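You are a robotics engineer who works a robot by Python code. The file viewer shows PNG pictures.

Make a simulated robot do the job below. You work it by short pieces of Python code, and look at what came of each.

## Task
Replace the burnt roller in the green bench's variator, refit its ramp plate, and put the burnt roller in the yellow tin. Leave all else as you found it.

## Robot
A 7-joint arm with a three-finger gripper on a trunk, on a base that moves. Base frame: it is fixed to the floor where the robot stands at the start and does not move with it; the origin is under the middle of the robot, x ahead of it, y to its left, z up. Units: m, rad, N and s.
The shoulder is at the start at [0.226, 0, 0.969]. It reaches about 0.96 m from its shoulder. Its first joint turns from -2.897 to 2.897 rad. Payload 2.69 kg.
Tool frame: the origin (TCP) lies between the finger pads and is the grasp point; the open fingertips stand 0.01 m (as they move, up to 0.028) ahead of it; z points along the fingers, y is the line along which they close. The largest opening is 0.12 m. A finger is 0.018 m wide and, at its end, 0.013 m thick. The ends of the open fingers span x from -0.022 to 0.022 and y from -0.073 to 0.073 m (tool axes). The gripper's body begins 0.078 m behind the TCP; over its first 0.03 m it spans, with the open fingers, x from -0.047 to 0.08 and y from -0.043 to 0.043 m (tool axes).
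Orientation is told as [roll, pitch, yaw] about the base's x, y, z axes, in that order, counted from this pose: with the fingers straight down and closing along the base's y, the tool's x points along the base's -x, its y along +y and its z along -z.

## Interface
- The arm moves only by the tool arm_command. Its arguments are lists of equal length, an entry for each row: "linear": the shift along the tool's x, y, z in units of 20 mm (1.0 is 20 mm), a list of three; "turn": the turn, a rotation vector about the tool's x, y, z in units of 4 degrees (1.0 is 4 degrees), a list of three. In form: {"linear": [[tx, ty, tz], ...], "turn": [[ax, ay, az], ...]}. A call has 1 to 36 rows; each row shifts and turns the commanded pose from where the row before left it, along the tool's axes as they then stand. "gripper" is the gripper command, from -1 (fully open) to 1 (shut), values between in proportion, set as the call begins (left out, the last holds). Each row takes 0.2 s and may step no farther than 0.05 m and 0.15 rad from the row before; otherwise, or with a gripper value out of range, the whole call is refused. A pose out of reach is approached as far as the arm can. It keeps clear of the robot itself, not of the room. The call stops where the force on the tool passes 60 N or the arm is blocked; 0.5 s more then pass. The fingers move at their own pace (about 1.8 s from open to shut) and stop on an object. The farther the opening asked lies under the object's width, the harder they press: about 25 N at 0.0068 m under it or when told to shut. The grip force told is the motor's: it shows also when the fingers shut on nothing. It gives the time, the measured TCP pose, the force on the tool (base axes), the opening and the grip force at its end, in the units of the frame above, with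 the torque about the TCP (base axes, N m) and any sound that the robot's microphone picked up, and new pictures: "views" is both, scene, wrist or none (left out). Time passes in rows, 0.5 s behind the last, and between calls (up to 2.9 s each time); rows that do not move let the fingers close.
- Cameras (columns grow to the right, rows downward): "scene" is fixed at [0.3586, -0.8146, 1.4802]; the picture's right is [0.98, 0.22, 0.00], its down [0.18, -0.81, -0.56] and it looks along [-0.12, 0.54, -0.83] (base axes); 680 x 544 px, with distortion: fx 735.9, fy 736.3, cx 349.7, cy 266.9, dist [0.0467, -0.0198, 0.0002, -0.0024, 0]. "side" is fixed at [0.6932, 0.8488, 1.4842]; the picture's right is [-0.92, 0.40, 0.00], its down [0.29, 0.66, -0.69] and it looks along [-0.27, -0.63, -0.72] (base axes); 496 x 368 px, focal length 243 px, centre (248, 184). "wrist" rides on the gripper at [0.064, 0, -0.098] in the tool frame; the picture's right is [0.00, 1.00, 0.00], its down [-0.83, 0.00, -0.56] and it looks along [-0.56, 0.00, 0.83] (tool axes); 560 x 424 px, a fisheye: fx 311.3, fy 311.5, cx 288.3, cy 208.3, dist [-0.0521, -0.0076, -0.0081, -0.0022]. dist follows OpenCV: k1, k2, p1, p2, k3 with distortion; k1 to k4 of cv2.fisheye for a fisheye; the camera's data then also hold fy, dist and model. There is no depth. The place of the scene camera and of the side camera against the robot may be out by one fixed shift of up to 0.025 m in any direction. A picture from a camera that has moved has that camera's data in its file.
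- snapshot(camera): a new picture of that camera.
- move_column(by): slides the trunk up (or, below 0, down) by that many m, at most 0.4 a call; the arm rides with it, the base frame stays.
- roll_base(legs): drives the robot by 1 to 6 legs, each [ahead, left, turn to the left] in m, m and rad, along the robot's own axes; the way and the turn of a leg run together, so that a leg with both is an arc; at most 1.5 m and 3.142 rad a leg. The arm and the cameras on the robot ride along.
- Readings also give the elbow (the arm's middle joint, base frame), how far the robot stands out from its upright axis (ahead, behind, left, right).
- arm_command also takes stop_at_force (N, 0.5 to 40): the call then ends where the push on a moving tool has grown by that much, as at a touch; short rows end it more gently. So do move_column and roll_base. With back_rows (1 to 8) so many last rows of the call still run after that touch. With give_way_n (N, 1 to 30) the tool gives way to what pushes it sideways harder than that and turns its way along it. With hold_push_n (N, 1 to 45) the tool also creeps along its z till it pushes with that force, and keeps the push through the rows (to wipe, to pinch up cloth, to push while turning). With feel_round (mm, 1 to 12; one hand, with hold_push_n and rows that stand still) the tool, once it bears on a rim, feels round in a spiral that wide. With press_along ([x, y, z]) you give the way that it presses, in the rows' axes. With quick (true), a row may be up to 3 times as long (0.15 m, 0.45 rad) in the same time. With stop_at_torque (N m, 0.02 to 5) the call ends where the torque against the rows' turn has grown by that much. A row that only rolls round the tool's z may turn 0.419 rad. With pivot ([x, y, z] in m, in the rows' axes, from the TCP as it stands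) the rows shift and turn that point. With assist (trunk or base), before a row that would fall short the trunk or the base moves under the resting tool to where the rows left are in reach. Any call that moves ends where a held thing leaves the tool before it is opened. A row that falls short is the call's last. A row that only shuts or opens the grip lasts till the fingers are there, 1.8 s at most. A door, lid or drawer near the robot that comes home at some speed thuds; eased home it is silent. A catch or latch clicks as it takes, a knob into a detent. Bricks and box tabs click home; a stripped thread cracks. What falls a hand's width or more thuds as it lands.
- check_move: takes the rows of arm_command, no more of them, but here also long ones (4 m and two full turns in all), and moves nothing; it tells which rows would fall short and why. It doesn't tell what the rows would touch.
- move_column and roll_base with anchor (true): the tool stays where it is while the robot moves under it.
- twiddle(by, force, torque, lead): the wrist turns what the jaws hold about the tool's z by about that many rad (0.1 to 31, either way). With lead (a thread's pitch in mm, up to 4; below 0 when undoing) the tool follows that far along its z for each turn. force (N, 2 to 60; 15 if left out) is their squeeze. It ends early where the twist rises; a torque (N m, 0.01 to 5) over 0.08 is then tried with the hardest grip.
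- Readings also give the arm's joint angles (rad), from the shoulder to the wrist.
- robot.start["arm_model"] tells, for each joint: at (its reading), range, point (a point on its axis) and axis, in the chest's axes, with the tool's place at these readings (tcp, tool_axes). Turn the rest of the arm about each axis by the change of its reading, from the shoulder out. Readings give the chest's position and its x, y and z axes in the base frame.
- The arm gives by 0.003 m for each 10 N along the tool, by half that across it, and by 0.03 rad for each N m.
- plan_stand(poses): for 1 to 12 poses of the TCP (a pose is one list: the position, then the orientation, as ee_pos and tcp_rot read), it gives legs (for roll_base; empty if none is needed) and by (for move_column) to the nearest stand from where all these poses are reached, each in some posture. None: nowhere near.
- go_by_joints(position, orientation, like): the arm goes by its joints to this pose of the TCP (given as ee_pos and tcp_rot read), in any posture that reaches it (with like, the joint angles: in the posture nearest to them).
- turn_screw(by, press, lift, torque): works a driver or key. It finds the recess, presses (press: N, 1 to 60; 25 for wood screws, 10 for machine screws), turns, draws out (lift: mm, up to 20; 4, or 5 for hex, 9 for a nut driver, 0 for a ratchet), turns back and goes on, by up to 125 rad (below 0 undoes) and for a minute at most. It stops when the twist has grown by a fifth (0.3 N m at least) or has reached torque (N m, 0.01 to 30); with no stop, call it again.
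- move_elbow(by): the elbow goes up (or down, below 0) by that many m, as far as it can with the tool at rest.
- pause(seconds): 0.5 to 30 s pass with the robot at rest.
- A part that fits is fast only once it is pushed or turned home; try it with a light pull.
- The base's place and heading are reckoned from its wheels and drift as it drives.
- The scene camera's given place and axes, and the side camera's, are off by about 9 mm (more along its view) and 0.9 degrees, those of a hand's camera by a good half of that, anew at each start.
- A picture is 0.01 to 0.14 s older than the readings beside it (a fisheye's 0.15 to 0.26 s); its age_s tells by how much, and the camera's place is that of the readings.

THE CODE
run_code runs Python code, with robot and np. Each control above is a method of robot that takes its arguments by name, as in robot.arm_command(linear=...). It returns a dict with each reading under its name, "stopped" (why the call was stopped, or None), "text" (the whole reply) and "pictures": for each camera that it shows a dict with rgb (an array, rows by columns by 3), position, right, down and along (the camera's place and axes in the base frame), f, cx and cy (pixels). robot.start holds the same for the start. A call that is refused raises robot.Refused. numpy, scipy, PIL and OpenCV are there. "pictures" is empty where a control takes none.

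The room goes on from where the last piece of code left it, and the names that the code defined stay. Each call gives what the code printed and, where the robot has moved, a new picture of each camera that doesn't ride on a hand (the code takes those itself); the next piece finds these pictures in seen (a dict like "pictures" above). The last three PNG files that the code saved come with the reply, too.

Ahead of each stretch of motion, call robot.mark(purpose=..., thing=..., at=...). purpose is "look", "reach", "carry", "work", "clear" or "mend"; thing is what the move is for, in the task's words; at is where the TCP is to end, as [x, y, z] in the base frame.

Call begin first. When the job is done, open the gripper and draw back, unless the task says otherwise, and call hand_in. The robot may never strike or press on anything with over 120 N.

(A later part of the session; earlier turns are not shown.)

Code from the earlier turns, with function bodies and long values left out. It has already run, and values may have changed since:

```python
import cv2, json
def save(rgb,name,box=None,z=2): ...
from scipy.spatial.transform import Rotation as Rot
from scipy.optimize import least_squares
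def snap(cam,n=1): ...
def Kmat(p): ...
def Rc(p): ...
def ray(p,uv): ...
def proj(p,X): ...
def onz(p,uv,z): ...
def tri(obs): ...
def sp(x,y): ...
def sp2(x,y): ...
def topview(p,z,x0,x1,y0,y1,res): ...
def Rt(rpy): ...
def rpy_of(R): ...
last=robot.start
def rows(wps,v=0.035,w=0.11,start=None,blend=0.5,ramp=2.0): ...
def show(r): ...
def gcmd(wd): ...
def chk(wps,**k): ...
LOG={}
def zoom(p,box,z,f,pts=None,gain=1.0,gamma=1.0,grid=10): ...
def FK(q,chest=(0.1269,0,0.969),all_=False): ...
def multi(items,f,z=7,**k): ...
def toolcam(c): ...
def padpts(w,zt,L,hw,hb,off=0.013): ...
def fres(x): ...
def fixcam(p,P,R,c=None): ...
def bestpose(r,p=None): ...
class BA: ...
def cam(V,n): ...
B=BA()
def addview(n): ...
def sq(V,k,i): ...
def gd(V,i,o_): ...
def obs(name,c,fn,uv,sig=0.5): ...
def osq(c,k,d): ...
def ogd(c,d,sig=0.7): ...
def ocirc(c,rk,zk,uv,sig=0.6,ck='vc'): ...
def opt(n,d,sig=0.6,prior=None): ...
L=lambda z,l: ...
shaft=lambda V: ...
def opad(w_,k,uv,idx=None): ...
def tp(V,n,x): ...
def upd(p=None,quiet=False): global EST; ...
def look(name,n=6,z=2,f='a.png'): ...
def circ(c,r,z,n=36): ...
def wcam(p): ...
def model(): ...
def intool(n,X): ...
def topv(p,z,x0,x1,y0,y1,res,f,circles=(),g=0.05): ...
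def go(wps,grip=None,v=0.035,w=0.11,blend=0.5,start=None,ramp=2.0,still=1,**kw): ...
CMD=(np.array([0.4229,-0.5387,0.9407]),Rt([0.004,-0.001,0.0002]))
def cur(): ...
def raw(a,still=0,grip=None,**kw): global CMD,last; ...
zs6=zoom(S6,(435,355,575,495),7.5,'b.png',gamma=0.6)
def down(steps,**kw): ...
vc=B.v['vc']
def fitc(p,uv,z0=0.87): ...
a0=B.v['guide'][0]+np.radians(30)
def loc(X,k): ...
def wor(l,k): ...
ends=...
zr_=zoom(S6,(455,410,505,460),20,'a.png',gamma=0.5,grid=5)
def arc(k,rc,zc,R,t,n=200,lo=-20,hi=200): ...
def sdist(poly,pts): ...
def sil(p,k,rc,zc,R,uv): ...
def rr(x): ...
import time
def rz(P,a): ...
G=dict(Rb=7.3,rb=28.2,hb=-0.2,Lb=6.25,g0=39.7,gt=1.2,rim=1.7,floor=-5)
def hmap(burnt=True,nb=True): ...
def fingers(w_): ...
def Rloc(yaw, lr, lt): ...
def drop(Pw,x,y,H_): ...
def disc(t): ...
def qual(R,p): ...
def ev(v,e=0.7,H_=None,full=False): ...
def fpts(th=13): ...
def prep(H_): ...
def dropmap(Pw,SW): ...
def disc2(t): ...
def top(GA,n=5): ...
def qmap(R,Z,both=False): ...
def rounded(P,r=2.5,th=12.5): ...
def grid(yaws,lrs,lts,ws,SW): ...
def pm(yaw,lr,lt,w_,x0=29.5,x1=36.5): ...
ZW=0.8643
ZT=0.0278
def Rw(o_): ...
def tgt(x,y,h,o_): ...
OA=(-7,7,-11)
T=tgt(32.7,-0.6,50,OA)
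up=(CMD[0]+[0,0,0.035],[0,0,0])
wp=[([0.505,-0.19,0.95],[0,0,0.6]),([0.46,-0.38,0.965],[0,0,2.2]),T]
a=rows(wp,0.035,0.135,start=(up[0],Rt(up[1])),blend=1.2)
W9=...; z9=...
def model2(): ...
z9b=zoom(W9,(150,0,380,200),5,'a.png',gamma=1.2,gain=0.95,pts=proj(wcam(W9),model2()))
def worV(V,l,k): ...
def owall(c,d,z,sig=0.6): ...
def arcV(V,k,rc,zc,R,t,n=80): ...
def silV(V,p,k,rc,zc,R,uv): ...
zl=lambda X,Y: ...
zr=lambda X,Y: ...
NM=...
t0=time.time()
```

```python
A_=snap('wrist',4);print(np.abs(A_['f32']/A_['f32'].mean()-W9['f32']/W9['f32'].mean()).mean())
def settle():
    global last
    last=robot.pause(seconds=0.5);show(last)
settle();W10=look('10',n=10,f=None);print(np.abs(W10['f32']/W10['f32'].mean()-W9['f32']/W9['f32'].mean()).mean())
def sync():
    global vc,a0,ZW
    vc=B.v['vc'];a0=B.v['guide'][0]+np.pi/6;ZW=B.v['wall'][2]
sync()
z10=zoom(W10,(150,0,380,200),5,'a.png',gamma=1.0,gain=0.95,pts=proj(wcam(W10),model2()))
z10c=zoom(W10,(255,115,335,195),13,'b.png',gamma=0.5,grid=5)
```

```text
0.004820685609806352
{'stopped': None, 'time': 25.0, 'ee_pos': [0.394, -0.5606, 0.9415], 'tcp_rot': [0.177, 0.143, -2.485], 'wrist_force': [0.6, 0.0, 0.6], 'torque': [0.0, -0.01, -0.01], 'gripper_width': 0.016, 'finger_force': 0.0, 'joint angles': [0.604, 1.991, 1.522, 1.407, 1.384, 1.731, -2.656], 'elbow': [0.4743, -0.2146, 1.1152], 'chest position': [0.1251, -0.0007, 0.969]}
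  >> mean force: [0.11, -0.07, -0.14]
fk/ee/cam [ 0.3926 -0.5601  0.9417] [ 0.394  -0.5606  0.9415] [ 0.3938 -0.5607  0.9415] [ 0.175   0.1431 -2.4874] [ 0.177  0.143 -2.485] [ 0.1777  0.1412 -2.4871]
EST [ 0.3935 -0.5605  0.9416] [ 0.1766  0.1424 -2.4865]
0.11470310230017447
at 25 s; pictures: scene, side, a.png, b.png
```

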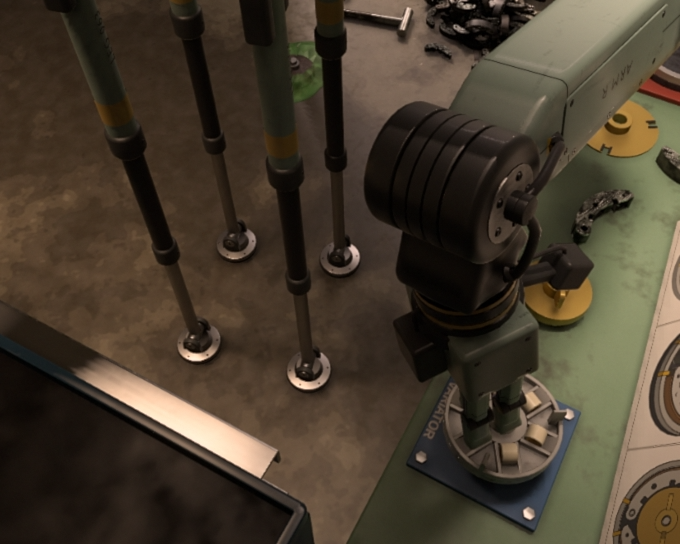

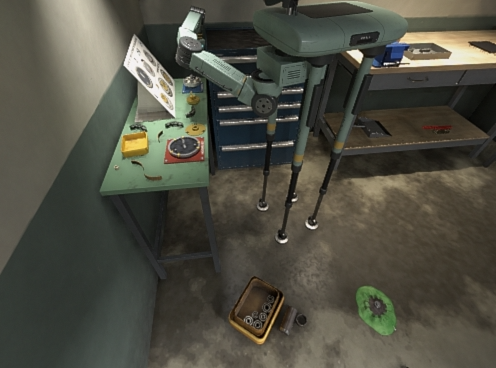

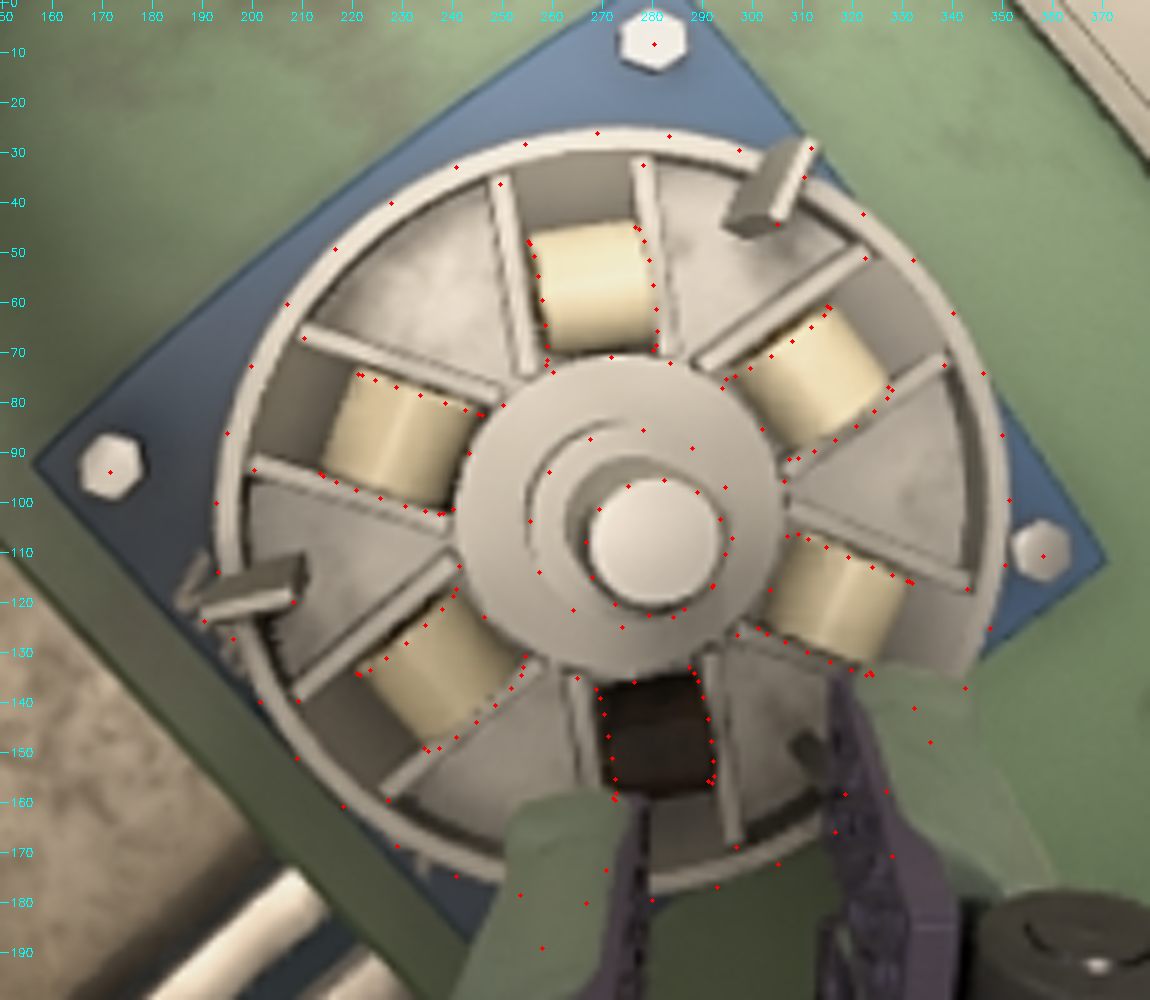

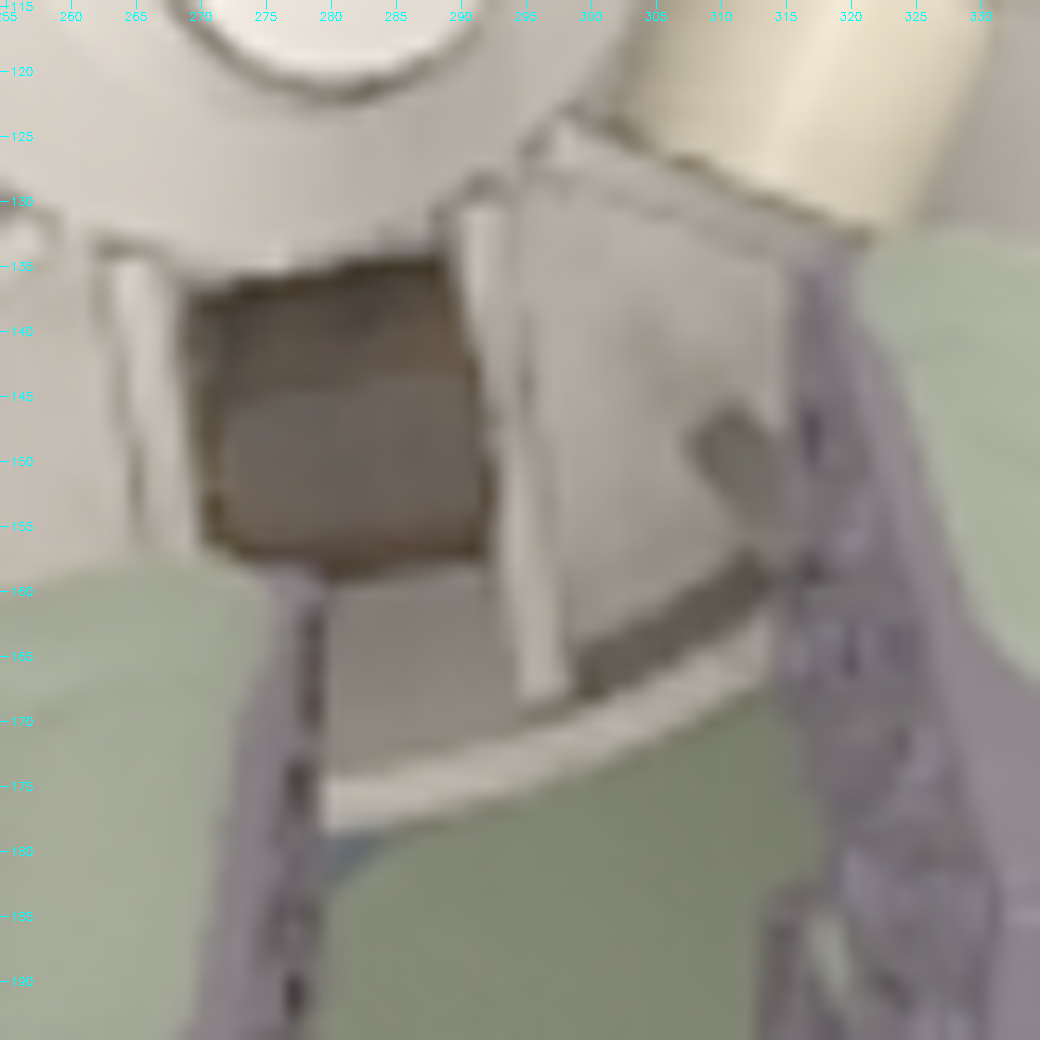

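```python
addview('10')
B.pr['p9']=(np.zeros(6),np.array([.003]*3+[.008,.008,.03]))
for n in '568': B.pr['p'+n]=(np.zeros(6),np.array([.001,.001,.005]+[.0015]*3))
for n in '123': B.pr['p'+n]=(np.zeros(6),np.array([.002,.002,.003]+[.0015]*3))
osq('10','bolt',{1:z10(111,466),2:z10(654,40),3:z10(1042,550)});osq('10','base',{1:z10(32,465),3:z10(1108,560)})
obs('shaft','10',shaft,z10(655,540),0.3)
ogd('10',{(0,0):z10(778,220),(0,1):z10(812,142),(1,0):z10(294,597),(1,1):z10(202,616)})
owall('10',{(0,1):(498,178),(0,-1):(642,160),(1,1):(251,463),(1,-1):(302,332),(2,1):(386,793),(2,-1):(297,694),(3,1):(733,840),(4,1):(968,581),(5,1):(865,251),(5,-1):(943,358)},z10)
ocirc('10','rimr','rimz',L(z10,[(630,125),(460,160),(335,243),(245,370),(214,500),(258,690),(350,800),(470,869),(690,890),(780,860),(985,630),(1008,500),(975,355),(880,222)]),0.7)
ocirc('10','bossr','bossz',L(z10,[(620,353),(510,395),(455,505),(500,625),(620,675),(740,620),(783,505),(730,392)]))
B.add('bur',[0.0282,0.8665,0.0073,-0.00625,0.00625])
B.f.append(('bur',lambda V:np.r_[sdist(proj(cam(V,'S'),arcV(V,3,*V['bur'][:3],V['bur'][3])),L(zr_,[(240,465),(300,400),(380,345),(440,320)])),
 sdist(proj(cam(V,'10'),arcV(V,3,*V['bur'][:3],V['bur'][3])),L(z10c,[(213,410),(222,520)])),sdist(proj(cam(V,'10'),arcV(V,3,*V['bur'][:3],V['bur'][4])),L(z10c,[(478,375),(493,500)])),
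 silV(V,cam(V,'S'),3,*V['bur'][:3],[zr_(272,640)]),silV(V,cam(V,'10'),3,*V['bur'][:3],[z10c(400,574),z10c(330,272)])]/0.5))
B.f.append(('hubx',lambda V:((Rot.from_rotvec(V['p4'][3:]).as_matrix()@LOG['4']['R']).T@(np.r_[V['vc'],V['hubb']]-LOG['4']['P']-V['p4'][:3])-[0,0,0.028])/[0.001,0.0005,0.0007]))
B.solve(NM+['p10','bur'],False);sync();print(dict(B.f)['bur'](B.V))
print(intool('4',np.r_[B.v['vc'],B.v['hubb']]))
def tiploc(P,R): return (loc(P+R@[0,0,ZT],3)[0]-[0,0,ZW])*1000
def vpose(n): q=LOG[n];c=B.v['p'+n];return q['P']+c[:3],Rot.from_rotvec(c[3:]).as_matrix()@q['R']
print(tiploc(*vpose('10')),tiploc(*CMD),ZW)
```

```text
wc [  7.1  -3.9 -10.2   0.8  -2.3  -4.3] +- [0.5 0.2 0.7 1.6 1.3 1.1]
sc [-15.2  17.  -17.3 -10.5   3.6  -2. ] +- [1.5 1.5 2.  2.1 2.  2.1]
vc [ 421.9 -539.2] +- [0.5 0.4]
bolt [ 49.9 830.5] +- [0.2 0.9]
base [ 59.4 826.3] +- [0.2 0.9]
shaft [  8. 894.] +- [10.   0.8]
hubr [14.8] +- [0.1]
hubt [890.3] +- [0.9]
hubb [878.8] +- [0.8]
plr [48.2] +- [0.2]
guide [243.6  39.5  49.9 883.6] +- [1.9 0.2 0.2 0.8]
pad [46.6  9.   8.5 12.9] +- [0.3 0.1 0.1 0.1]
z120 [9.9] +- [0.4]
dw120 [0.8 2.2] +- [0.4 0.4]
z48 [27.6] +- [0.4]
dw48 [0.5 2.2] +- [0.2 0.2]
p4 [ 0.5 -0.  -0.7 -0.  -0.2  0.1] +- [0.5 0.4 0.6 1.1 1.2 1.1]
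p5 [-0.9 -0.5 -2.1 -0.1  0.2 -0.2] +- [0.5 0.5 0.9 1.5 1.5 1.4]
p6 [-0.8 -1.3  2.4 -0.3  0.2 -0.2] +- [0.7 0.9 1.7 1.5 1.5 1.4]
p9 [  1.2   3.3  -0.1   2.2   0.1 -28.2] +- [0.6 0.5 0.6 2.6 2.9 1.9]
p8 [ 0.3  0.6 -3.5  0.  -0.1  0.6] +- [0.7 0.9 1.7 1.5 1.5 1.5]
rimr [49.6] +- [0.2]
rimz [868.] +- [1.]
bossr [20.5] +- [0.1]
bossz [865.6] +- [1.]
shr [12.1] +- [0.3]
shb [866.] +- [1.5]
wall [ 45.    8.7 865.6] +- [0.2 0.1 0.9]
z16 [27.4] +- [0.4]
dw16 [0.5 2. ] +- [0.2 0.2]
p10 [ 0.2  0.2 -0.   0.1  0.2 -0.3] +- [0.5 0.5 0.5 1.1 1.1 1.1]
bur [ 29.3 866.    7.4  -6.2   6.3] +- [0.3 1.1 0.2 0.2 0.3]
[-1.653  -0.5079 -0.1798 -0.1454  0.3021  1.6709 -0.0967  0.0983 -0.9164
  1.1638  0.1704]
[0.0011 0.0004 0.0283]
[31.6624  0.8013 48.9048] [31.6679  0.1135 48.7305] 0.8655694595242914
at 25 s; pictures: none, as the robot has not moved
```

```python
G.update(rb=29.0,hb=0.2,Rb=7.4,g0=39.5)
def patch_track(pref,cref,p,cnew,X,half=0.007,res=0.00025,srch=0.004):
    # match horizontal patches about world points X between a reference view and a new one
    out=[]
    for x in X:
        def warp(pp,c,h):
            g=np.arange(-h,h+res/2,res);A,Bq=np.meshgrid(g,g,indexing='ij');uv=proj(c,np.c_[x[0]+A.ravel(),x[1]+Bq.ravel(),np.full(A.size,x[2])]).reshape(A.shape+(2,)).astype(np.float32)
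            return cv2.remap(pp['f32'].astype(np.float32),uv[...,0],uv[...,1],cv2.INTER_CUBIC)
        m=cv2.matchTemplate(warp(p,cnew,half+srch),warp(pref,cref,half),cv2.TM_CCOEFF_NORMED);i,j=np.unravel_index(m.argmax(),m.shape)
        d=np.array([i,j],float)
        if 0<i<m.shape[0]-1 and 0<j<m.shape[1]-1:
            d+=[0.5*(m[i-1,j]-m[i+1,j])/(m[i-1,j]-2*m[i,j]+m[i+1,j]),0.5*(m[i,j-1]-m[i,j+1])/(m[i,j-1]-2*m[i,j]+m[i,j+1])]
            out.append((x,proj(cnew,x+np.r_[d*res-srch,0])[0],m.max()))
    return out
def vcam(n): return fixcam(LOG[n],*(LOG[n]['V'] if 'V' in LOG[n] else vpose(n)),B.v['wc'])
def vloc(n,ref,thr=0.85):
    p=LOG[n];V=B.v;X=np.concatenate([[sq(V,'bolt',i) for i in range(4)],[shaft(V)]]+[wor([[0.044,0.0087,ZW+.0005],[0.044,-0.0087,ZW+.0005],[0.0185,0.0105,ZW]],k) for k in range(6)])
    P,R=p['P'],p['R']
    for it in range(2):
        m=[a for a in patch_track(LOG[ref],vcam(ref),p,fixcam(p,P,R,V['wc']),X,half=0.006) if a[2]>thr]
        X_=np.array([a[0] for a in m]);U=np.array([a[1] for a in m])
        ps=lambda c:(p['P']+c[:3],Rot.from_rotvec(c[3:]).as_matrix()@p['R'])
        o=least_squares(lambda c:np.r_[(proj(fixcam(p,*ps(c),V['wc']),X_)-U).ravel()/0.4,c[:3]/0.0015,c[3:]/0.0012],np.zeros(6),x_scale=0.001,loss='soft_l1');P,R=ps(o.x)
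    p['V']=(P,R);print('vloc n',len(m),'rms px',round(o.fun[:-6].std()*.4,2),'vis-est',(o.x*1000).round(1),'vis-cmd',((P-CMD[0])*1000).round(1));return P,R
go([tgt(32.7,-1.0,21,OA)],v=0.012,still=0);settle()
W11=look('11',n=8,f=None);V11=vloc('11','10');print(tiploc(*V11),tiploc(*CMD))
z11=zoom(W11,(160,10,390,230),5,'a.png',gamma=0.8,pts=proj(vcam('11'),model2()))
zoom(W11['S'],(435,355,575,495),7,'b.png',gamma=0.55)
```

```text
5 rows
{'stopped': None, 'time': 26.3, 'ee_pos': [0.3928, -0.5595, 0.9139], 'tcp_rot': [0.175, 0.141, -2.485], 'wrist_force': [0.4, 1.3, -0.2], 'torque': [-0.02, 0.01, 0.02], 'gripper_width': 0.016, 'finger_force': 0.1, 'joint angles': [0.595, 1.958, 1.548, 1.452, 1.407, 1.689, -2.686], 'elbow': [0.484, -0.2159, 1.1053], 'chest position': [0.1251, -0.0007, 0.9689]}
CMD [ 0.3916 -0.5597  0.9137] [ 0.1769  0.1439 -2.4838]
{'stopped': None, 'time': 26.8, 'ee_pos': [0.3926, -0.5595, 0.914], 'tcp_rot': [0.175, 0.141, -2.485], 'wrist_force': [0.4, -0.6, 1.3], 'torque': [-0.01, -0.04, -0.03], 'gripper_width': 0.016, 'finger_force': 0.1, 'joint angles': [0.595, 1.958, 1.548, 1.452, 1.407, 1.691, -2.686], 'elbow': [0.484, -0.2159, 1.1053], 'chest position': [0.1251, -0.0007, 0.969]}
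  >> mean force: [0.31, -0.35, 0.17]
fk/ee/cam [ 0.3912 -0.56    0.913 ] [ 0.3926 -0.5595  0.914 ] [ 0.3919 -0.5594  0.9126] [ 0.1743  0.1421 -2.4871] [ 0.175  0.141 -2.485] [ 0.1759  0.1407 -2.487 ]
EST [ 0.3919 -0.5597  0.9132] [ 0.1751  0.1413 -2.4864]
vloc n 15 rms px 0.11 vis-est [ 0.6 -0.2 -0.  -0.1 -0.3 -0.6] vis-cmd [ 0.9 -0.1 -0.5]
[32.2058 -0.291  20.5054] [32.7 -1.  21. ]
at 27 s; pictures: scene, side, a.png, b.png
```

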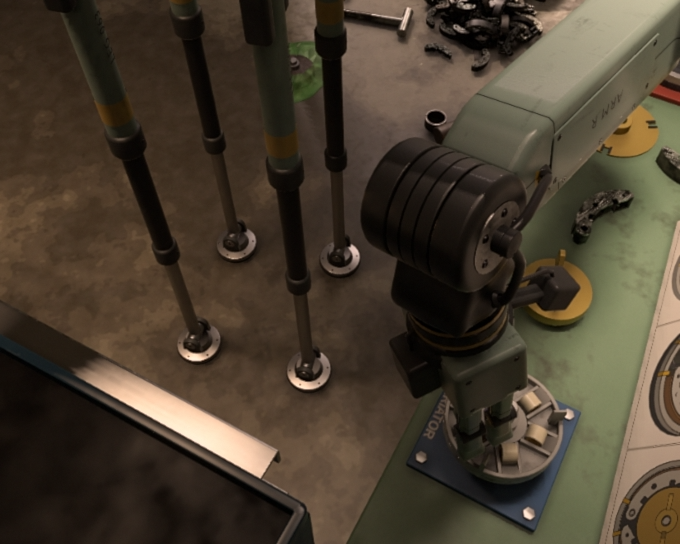

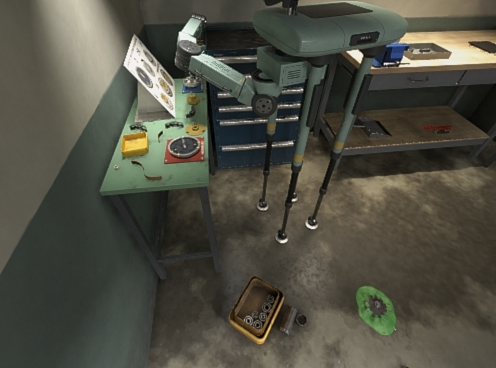

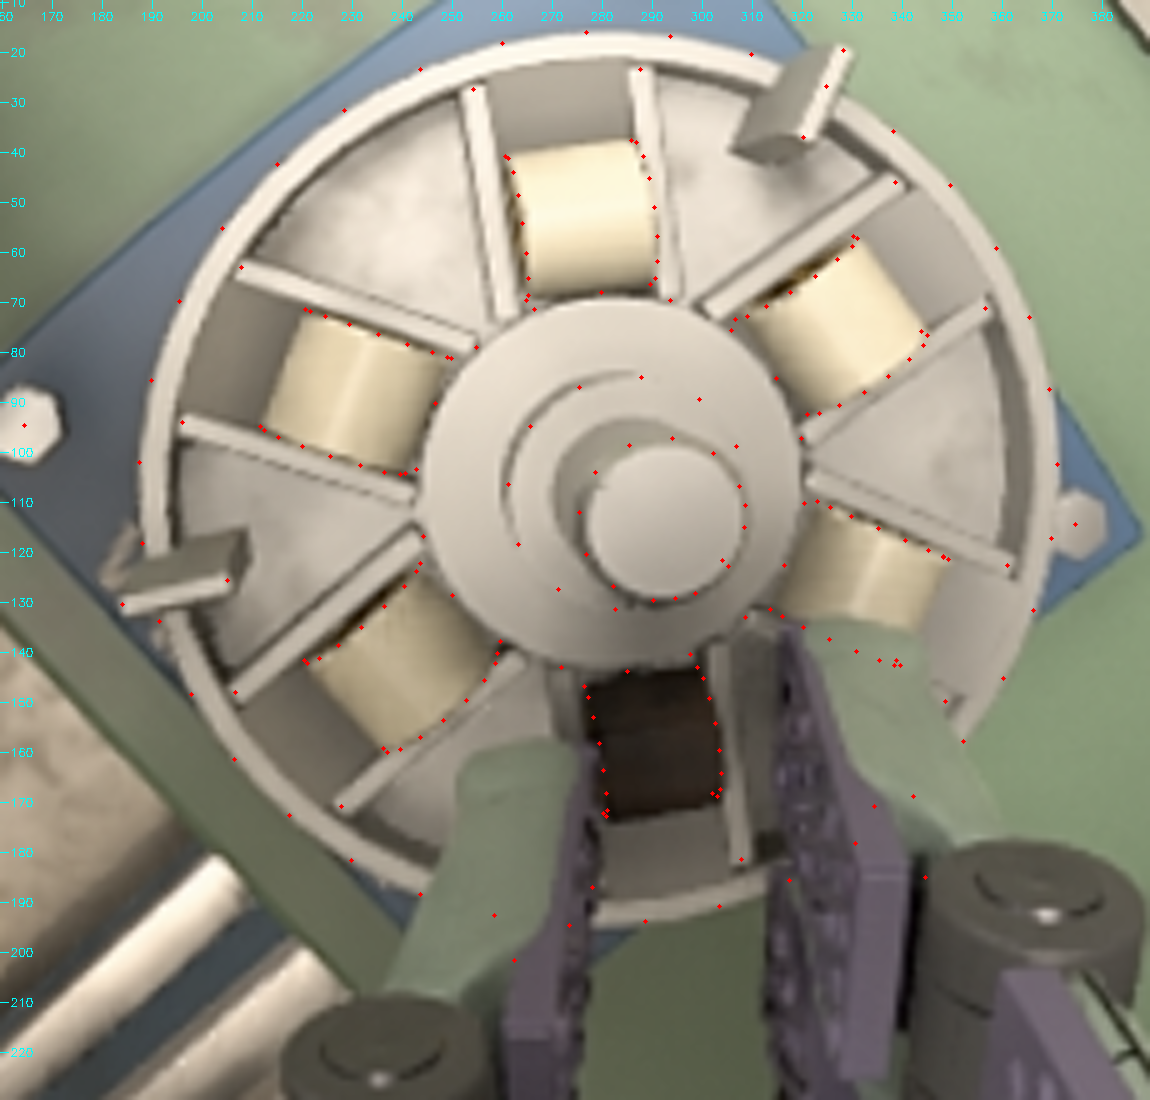

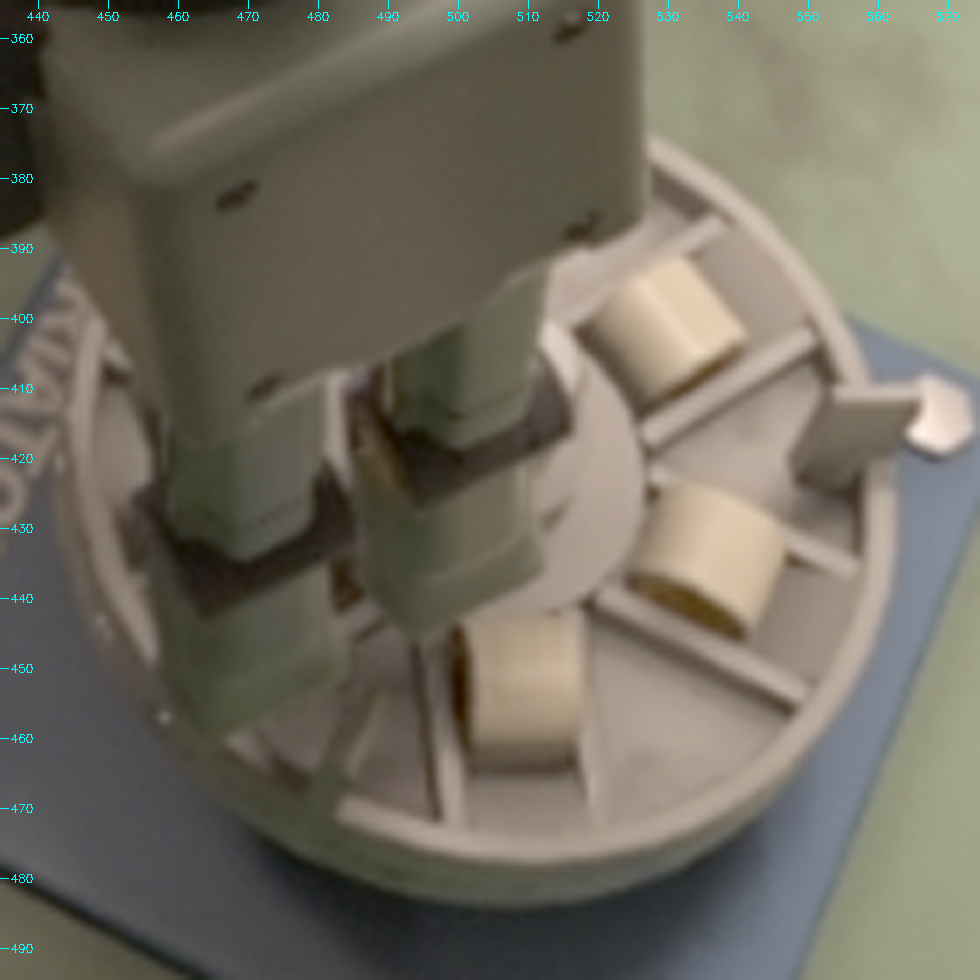

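```python
def fedges(P,R,w_,zs=(0,)):
    o=[]
    for xc,sg in((0,-1),(13,1),(-13,1)):
        for z in zs:
            o+=[(xc+x,sg*(w_/2+y),z) for x in np.linspace(-9,9,7) for y in(0,13)]+[(xc+x,sg*(w_/2+y),z) for x in(-9,9) for y in np.linspace(0,13,5)]
    return P+(np.array(o)/1000+[0,0,ZT])@R.T
sc=cam(B.V,'S')
zoom(W11['S'],(450,410,525,480),14,'b.png',gamma=0.5,pts=proj(sc,np.r_[fedges(*V11,16),[gd(B.v,2,0),gd(B.v,2,1)]]))
zoom(W11,(240,120,360,230),9,'a.png',gamma=0.6,pts=proj(vcam('11'),fedges(*V11,16)))
H=hmap();SW=prep(H);SWn=prep(hmap(burnt=False));pm(-7,7,-11,16)
```

```text
-7 7 -11 16
      -3.6 -3.2 -2.8 -2.4 -2.0 -1.6 -1.2 -0.8 -0.4  0.0  0.4  0.8  1.2  1.6  2.0  2.4  2.8
 29.6 -6.1 -6.1 -6.1 -6.0 -5.9 -5.6 -5.5 -5.3 -5.1 -8.2 -8.3 -8.2 -8.3 -8.3 -8.3 -8.3 -8.3
 30.0 -6.1 -6.0 -6.1 -5.8 -5.7 -5.6 -5.5 -5.2 -5.0 -8.4 -8.3 -8.4 -8.4 -8.4 -8.3 -8.3 -8.3
 30.4 -5.9 -5.9 -5.8 -5.7 -5.7 -5.4 -5.3 -5.2 -5.0 -4.9 -8.4 -8.5 -8.4 -8.4 -8.4 -8.4 -8.5
 30.8 -5.8 -5.8 -5.8 -5.7 -5.5 -5.4 -5.3 -5.2  2.5  2.5 -8.4 -8.3 -8.5 -8.5 -8.5 -8.5 -8.5
 31.2 -5.8 -5.7 -5.6 -5.6 -5.5 -5.4 -4.3  2.5  2.6  2.6  2.7 -8.3 -8.4 -8.4 -8.4 -8.4 -8.5
 31.6 -5.7 -5.7 -5.6 -5.5 -4.5  2.6  2.7  2.8  2.8  2.8  2.8 -8.3 -8.2 -8.3 -8.3 -8.4 -8.3
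 32.0 -5.6 -5.6 -5.6  0.1  0.1  2.6  2.7  2.8  2.9  3.0  2.8  0.1 -8.2 -8.3 -8.2 -8.3 -8.3
 32.4 -5.7 -0.1 -0.0  0.1  0.1  2.6  2.8  2.9  3.0  3.1  3.0 -0.2 -2.2 -8.1 -8.2 -8.1 -8.2
 32.8 -0.1 -0.0  0.1  0.1  0.2  2.6  2.8  2.9  2.9  3.0  3.0 -0.5 -2.2 -8.1 -8.0 -8.1 -8.2
 33.2 -0.3 -0.1  0.0  0.1  0.2  2.7  2.9  3.0  3.0  3.0  3.0 -0.7 -2.3 -2.2 -8.0 -8.1 -8.1
 33.6 -1.3 -1.2 -0.2  0.0  0.2  2.7  2.9  3.0  2.9  2.9  2.9 -1.0 -2.3 -2.2 -8.0 -8.0 -8.1
 34.0 -1.3 -1.2 -1.2 -0.2 -0.1  1.4  2.8  2.9  3.0  3.0  3.0 -1.3 -2.3 -2.2 -2.1 -8.0 -8.1
 34.4 -1.4 -1.3 -1.2 -1.1 -1.1 -0.1  1.4  1.5  2.9  2.9 -3.5 -2.0 -2.3 -2.2 -2.1 -2.2 -7.9
 34.8 -1.4 -1.3 -1.3 -1.2 -1.1 -1.0 -1.0 -0.0 -3.7 -6.5 -4.9 -3.5 -2.3 -2.2 -2.2 -3.5 -8.0
 35.2 -1.5 -1.4 -1.3 -1.2 -1.2 -1.1 -1.0 -7.6 -7.6 -7.5 -7.5 -7.4 -2.2 -7.5 -7.4 -5.0 -3.5
 35.6 -1.5 -1.4 -1.4 -1.3 -1.2 -6.9 -7.8 -7.7 -7.7 -7.6 -7.6 -7.7 -7.6 -7.5 -7.5 -7.6 -7.5
 36.0 -1.6 -1.5 -1.4 -1.3 -8.0 -7.9 -7.9 -7.8 -7.8 -7.7 -7.8 -7.7 -7.7 -7.8 -7.7 -7.6 -7.7
 36.4 -1.6 -1.5 -1.5 -1.4 -8.0 -7.9 -7.9 -7.9 -7.8 -7.9 -7.9 -8.0 -7.9 -7.8 -7.9 -7.9 -7.8
at 27 s; pictures: b.png, a.png
```

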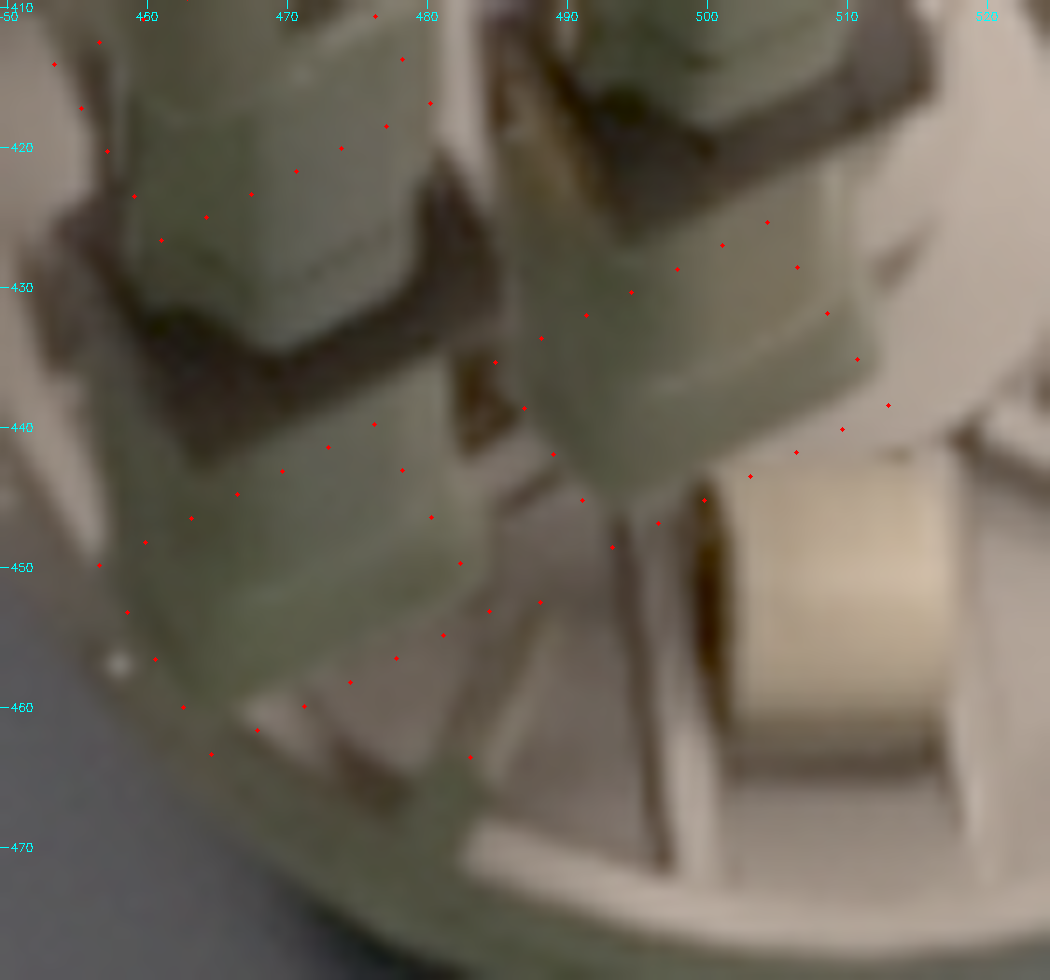

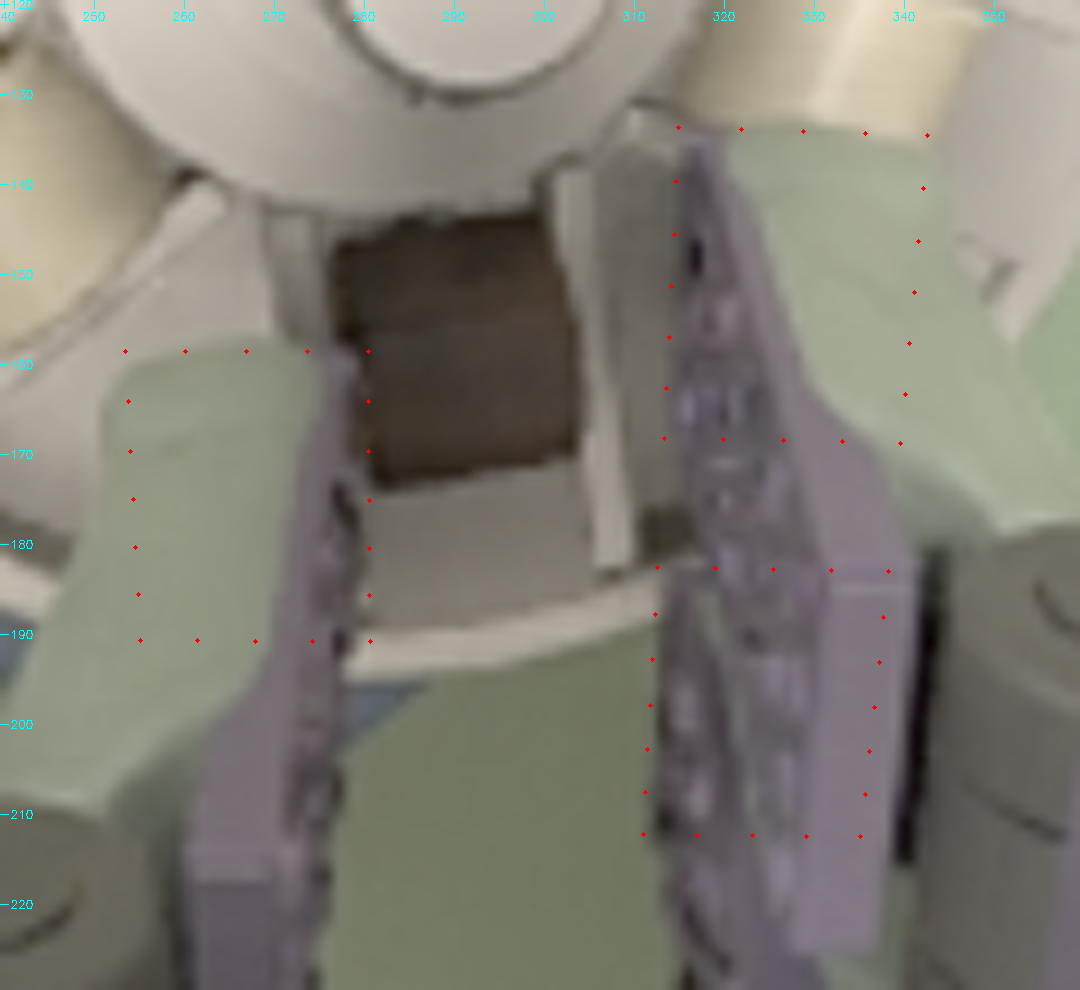

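```python
def seq(poses,**kw):
    p,R=CMD;lin=[];tur=[]
    for q,R2 in poses:
        lin.append((R.T@(q-p)/0.02).tolist()); tur.append((Rot.from_matrix(R.T@R2).as_rotvec()/np.radians(4)).tolist());p,R=q,R2
    return raw(dict(linear=lin,turn=tur),**kw)
seq([tgt(33.3,-1.3,h,OA) for h in(19,16.5,14,11.5,9.5,7.8,6.4,5.2,4.2,3.3,2.5,1.7,0.9,0.1)],stop_at_force=3);settle()
W12=look('12',n=8,f=None);V12=vloc('12','11');print(tiploc(*V12),tiploc(*CMD))
zoom(W12,(240,100,370,230),8,'a.png',gamma=0.55)
zoom(W12['S'],(435,385,545,495),9,'b.png',gamma=0.5)
```

```text
{'stopped': "stopped in row 14: the force on the tool changed by as much as was asked; the commanded pose now lies on the row's line, as far along as the tool got", 'time': 30.2, 'ee_pos': [0.3918, -0.5593, 0.8966], 'tcp_rot': [0.177, 0.143, -2.485], 'wrist_force': [0.1, 1.5, -0.3], 'torque': [-0.01, 0.0, 0.02], 'gripper_width': 0.016, 'finger_force': 0.1, 'joint angles': [0.593, 1.939, 1.567, 1.473, 1.424, 1.667, -2.7], 'elbow': [0.4861, -0.2193, 1.0979], 'chest position': [0.1251, -0.0007, 0.9689]}
fk/ee/cam [ 0.3909 -0.5607  0.8958] [ 0.3918 -0.5593  0.8966] [ 0.3914 -0.5608  0.8954] [ 0.1758  0.1435 -2.4881] [ 0.177  0.143 -2.485] [ 0.1777  0.1435 -2.4871]
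EST [ 0.3914 -0.5603  0.8959] [ 0.1768  0.1433 -2.4867]
CMD [ 0.3914 -0.5603  0.8959] [ 0.1768  0.1433 -2.4867]
{'stopped': None, 'time': 30.7, 'ee_pos': [0.3918, -0.5594, 0.8966], 'tcp_rot': [0.175, 0.143, -2.485], 'wrist_force': [0.7, 0.3, 0.2], 'torque': [0.01, 0.02, -0.02], 'gripper_width': 0.016, 'finger_force': 0.1, 'joint angles': [0.593, 1.939, 1.567, 1.473, 1.424, 1.667, -2.7], 'elbow': [0.4861, -0.2193, 1.0979], 'chest position': [0.1251, -0.0007, 0.9689]}
  >> mean force: [0.37, 0.55, -0.1]
fk/ee/cam [ 0.3909 -0.5607  0.8958] [ 0.3918 -0.5594  0.8966] [ 0.3914 -0.5608  0.8954] [ 0.1758  0.1435 -2.4881] [ 0.175  0.143 -2.485] [ 0.1775  0.1434 -2.4871]
EST [ 0.3914 -0.5603  0.8959] [ 0.1761  0.1433 -2.4867]
vloc n 16 rms px 0.38 vis-est [ 0.2 -0.5 -0.3  0.4 -0.   0. ] vis-cmd [ 0.2 -0.5 -0.3]
[33.4913 -0.2208  2.9257] [33.2772 -0.7391  3.2574]
at 31 s; pictures: scene, side, a.png, b.png
```

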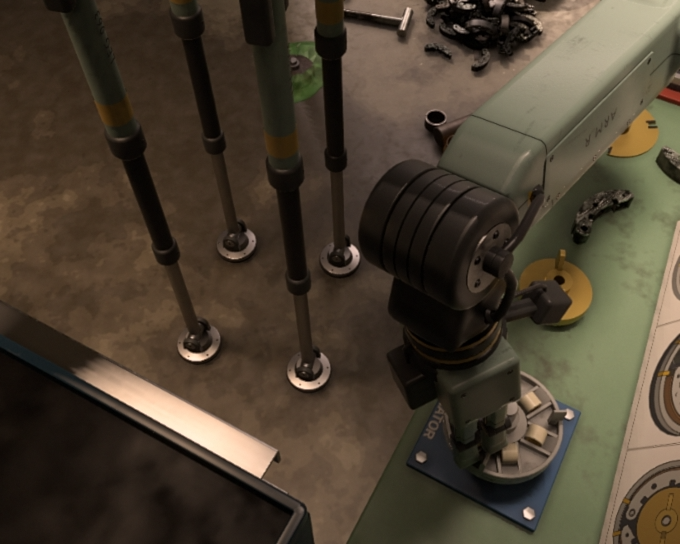

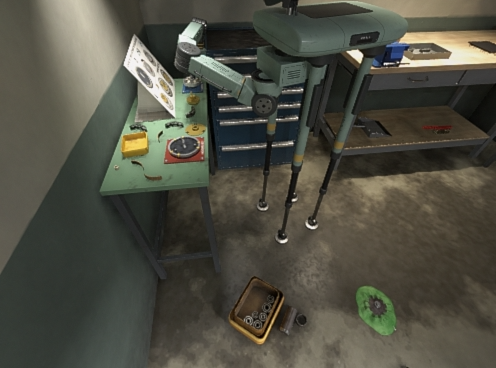

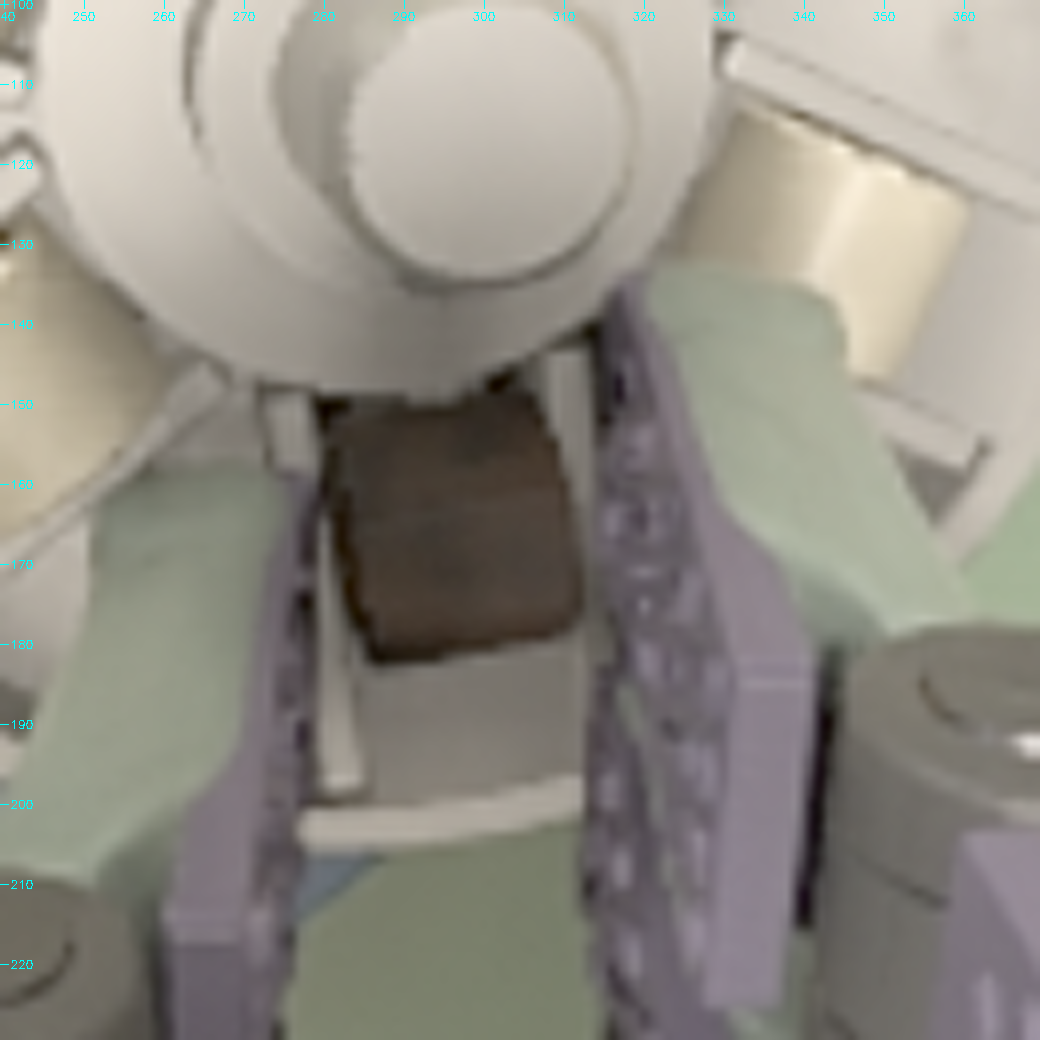

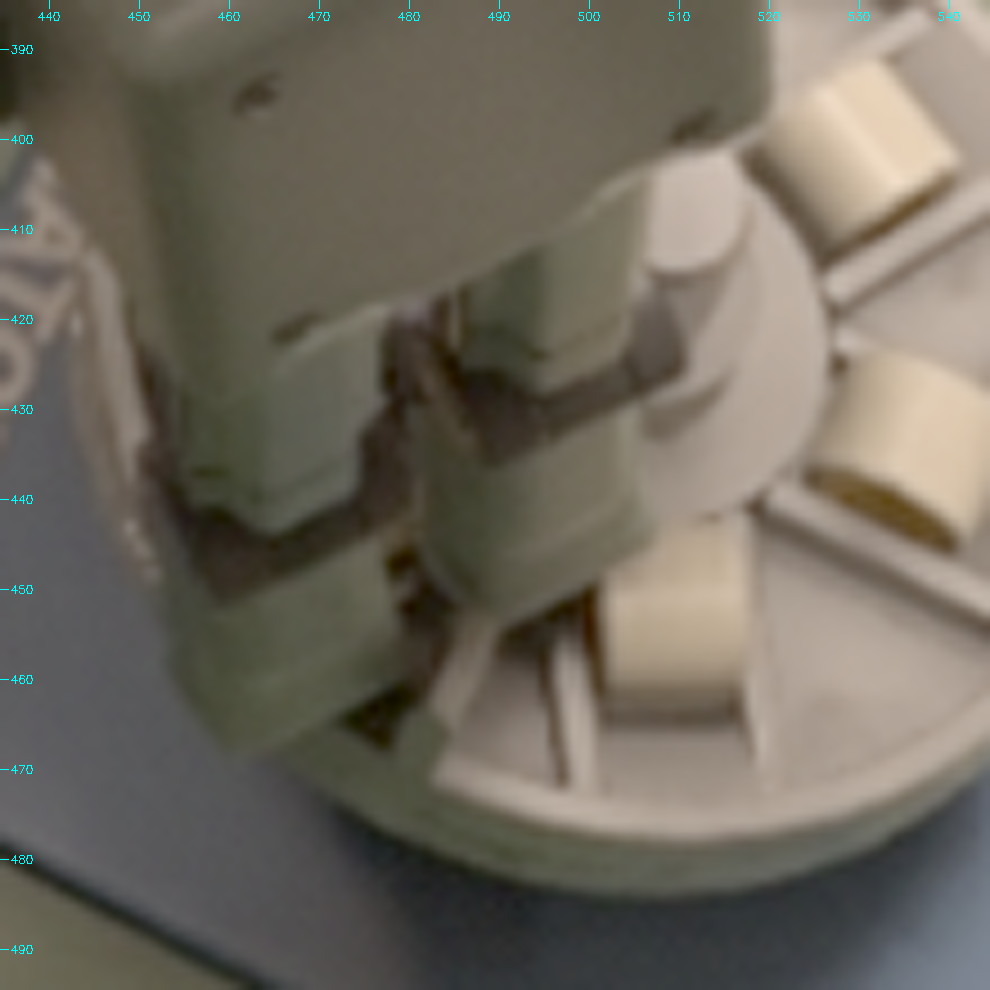

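```python
down([0.0004],still=1,grip=0.010);settle()
W13=look('13',n=8,f=None);V13=vloc('13','12');print(tiploc(*V13),tiploc(*CMD))
zoom(W13,(240,100,370,230),8,'a.png',gamma=0.55)
```

```text
{'stopped': None, 'time': 31.9, 'ee_pos': [0.3915, -0.5597, 0.8969], 'tcp_rot': [0.177, 0.143, -2.485], 'wrist_force': [0.0, 0.1, 2.8], 'torque': [0.01, -0.02, 0.02], 'gripper_width': 0.0135, 'finger_force': 9.4, 'joint angles': [0.595, 1.939, 1.567, 1.471, 1.424, 1.667, -2.702], 'elbow': [0.4826, -0.22, 1.0995], 'chest position': [0.125, -0.0006, 0.969]}
CMD [ 0.3914 -0.5603  0.8955] [ 0.1768  0.1433 -2.4867]
{'stopped': None, 'time': 32.4, 'ee_pos': [0.3915, -0.5597, 0.8969], 'tcp_rot': [0.175, 0.145, -2.487], 'wrist_force': [-0.5, 0.2, 2.2], 'torque': [-0.01, 0.02, 0.02], 'gripper_width': 0.0135, 'finger_force': 9.9, 'joint angles': [0.595, 1.939, 1.567, 1.471, 1.424, 1.667, -2.702], 'elbow': [0.4826, -0.22, 1.0995], 'chest position': [0.125, -0.0006, 0.969]}
  >> mean force: [0.64, -0.42, 2.48]
fk/ee/cam [ 0.3903 -0.5612  0.8961] [ 0.3915 -0.5597  0.8969] [ 0.3906 -0.5607  0.8955] [ 0.1763  0.1424 -2.4862] [ 0.175  0.145 -2.487] [ 0.1782  0.143  -2.486 ]
EST [ 0.3908 -0.5605  0.8962] [ 0.1765  0.1435 -2.4864]
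vloc n 21 rms px 1.1 vis-est [ 0.6 -0.6 -0.2  0.2 -0.4  0.3] vis-cmd [-0.1 -0.8  0.4]
[33.8709 -0.1877  3.2992] [33.2772 -0.7391  2.8574]
at 32 s; pictures: scene, side, a.png
```

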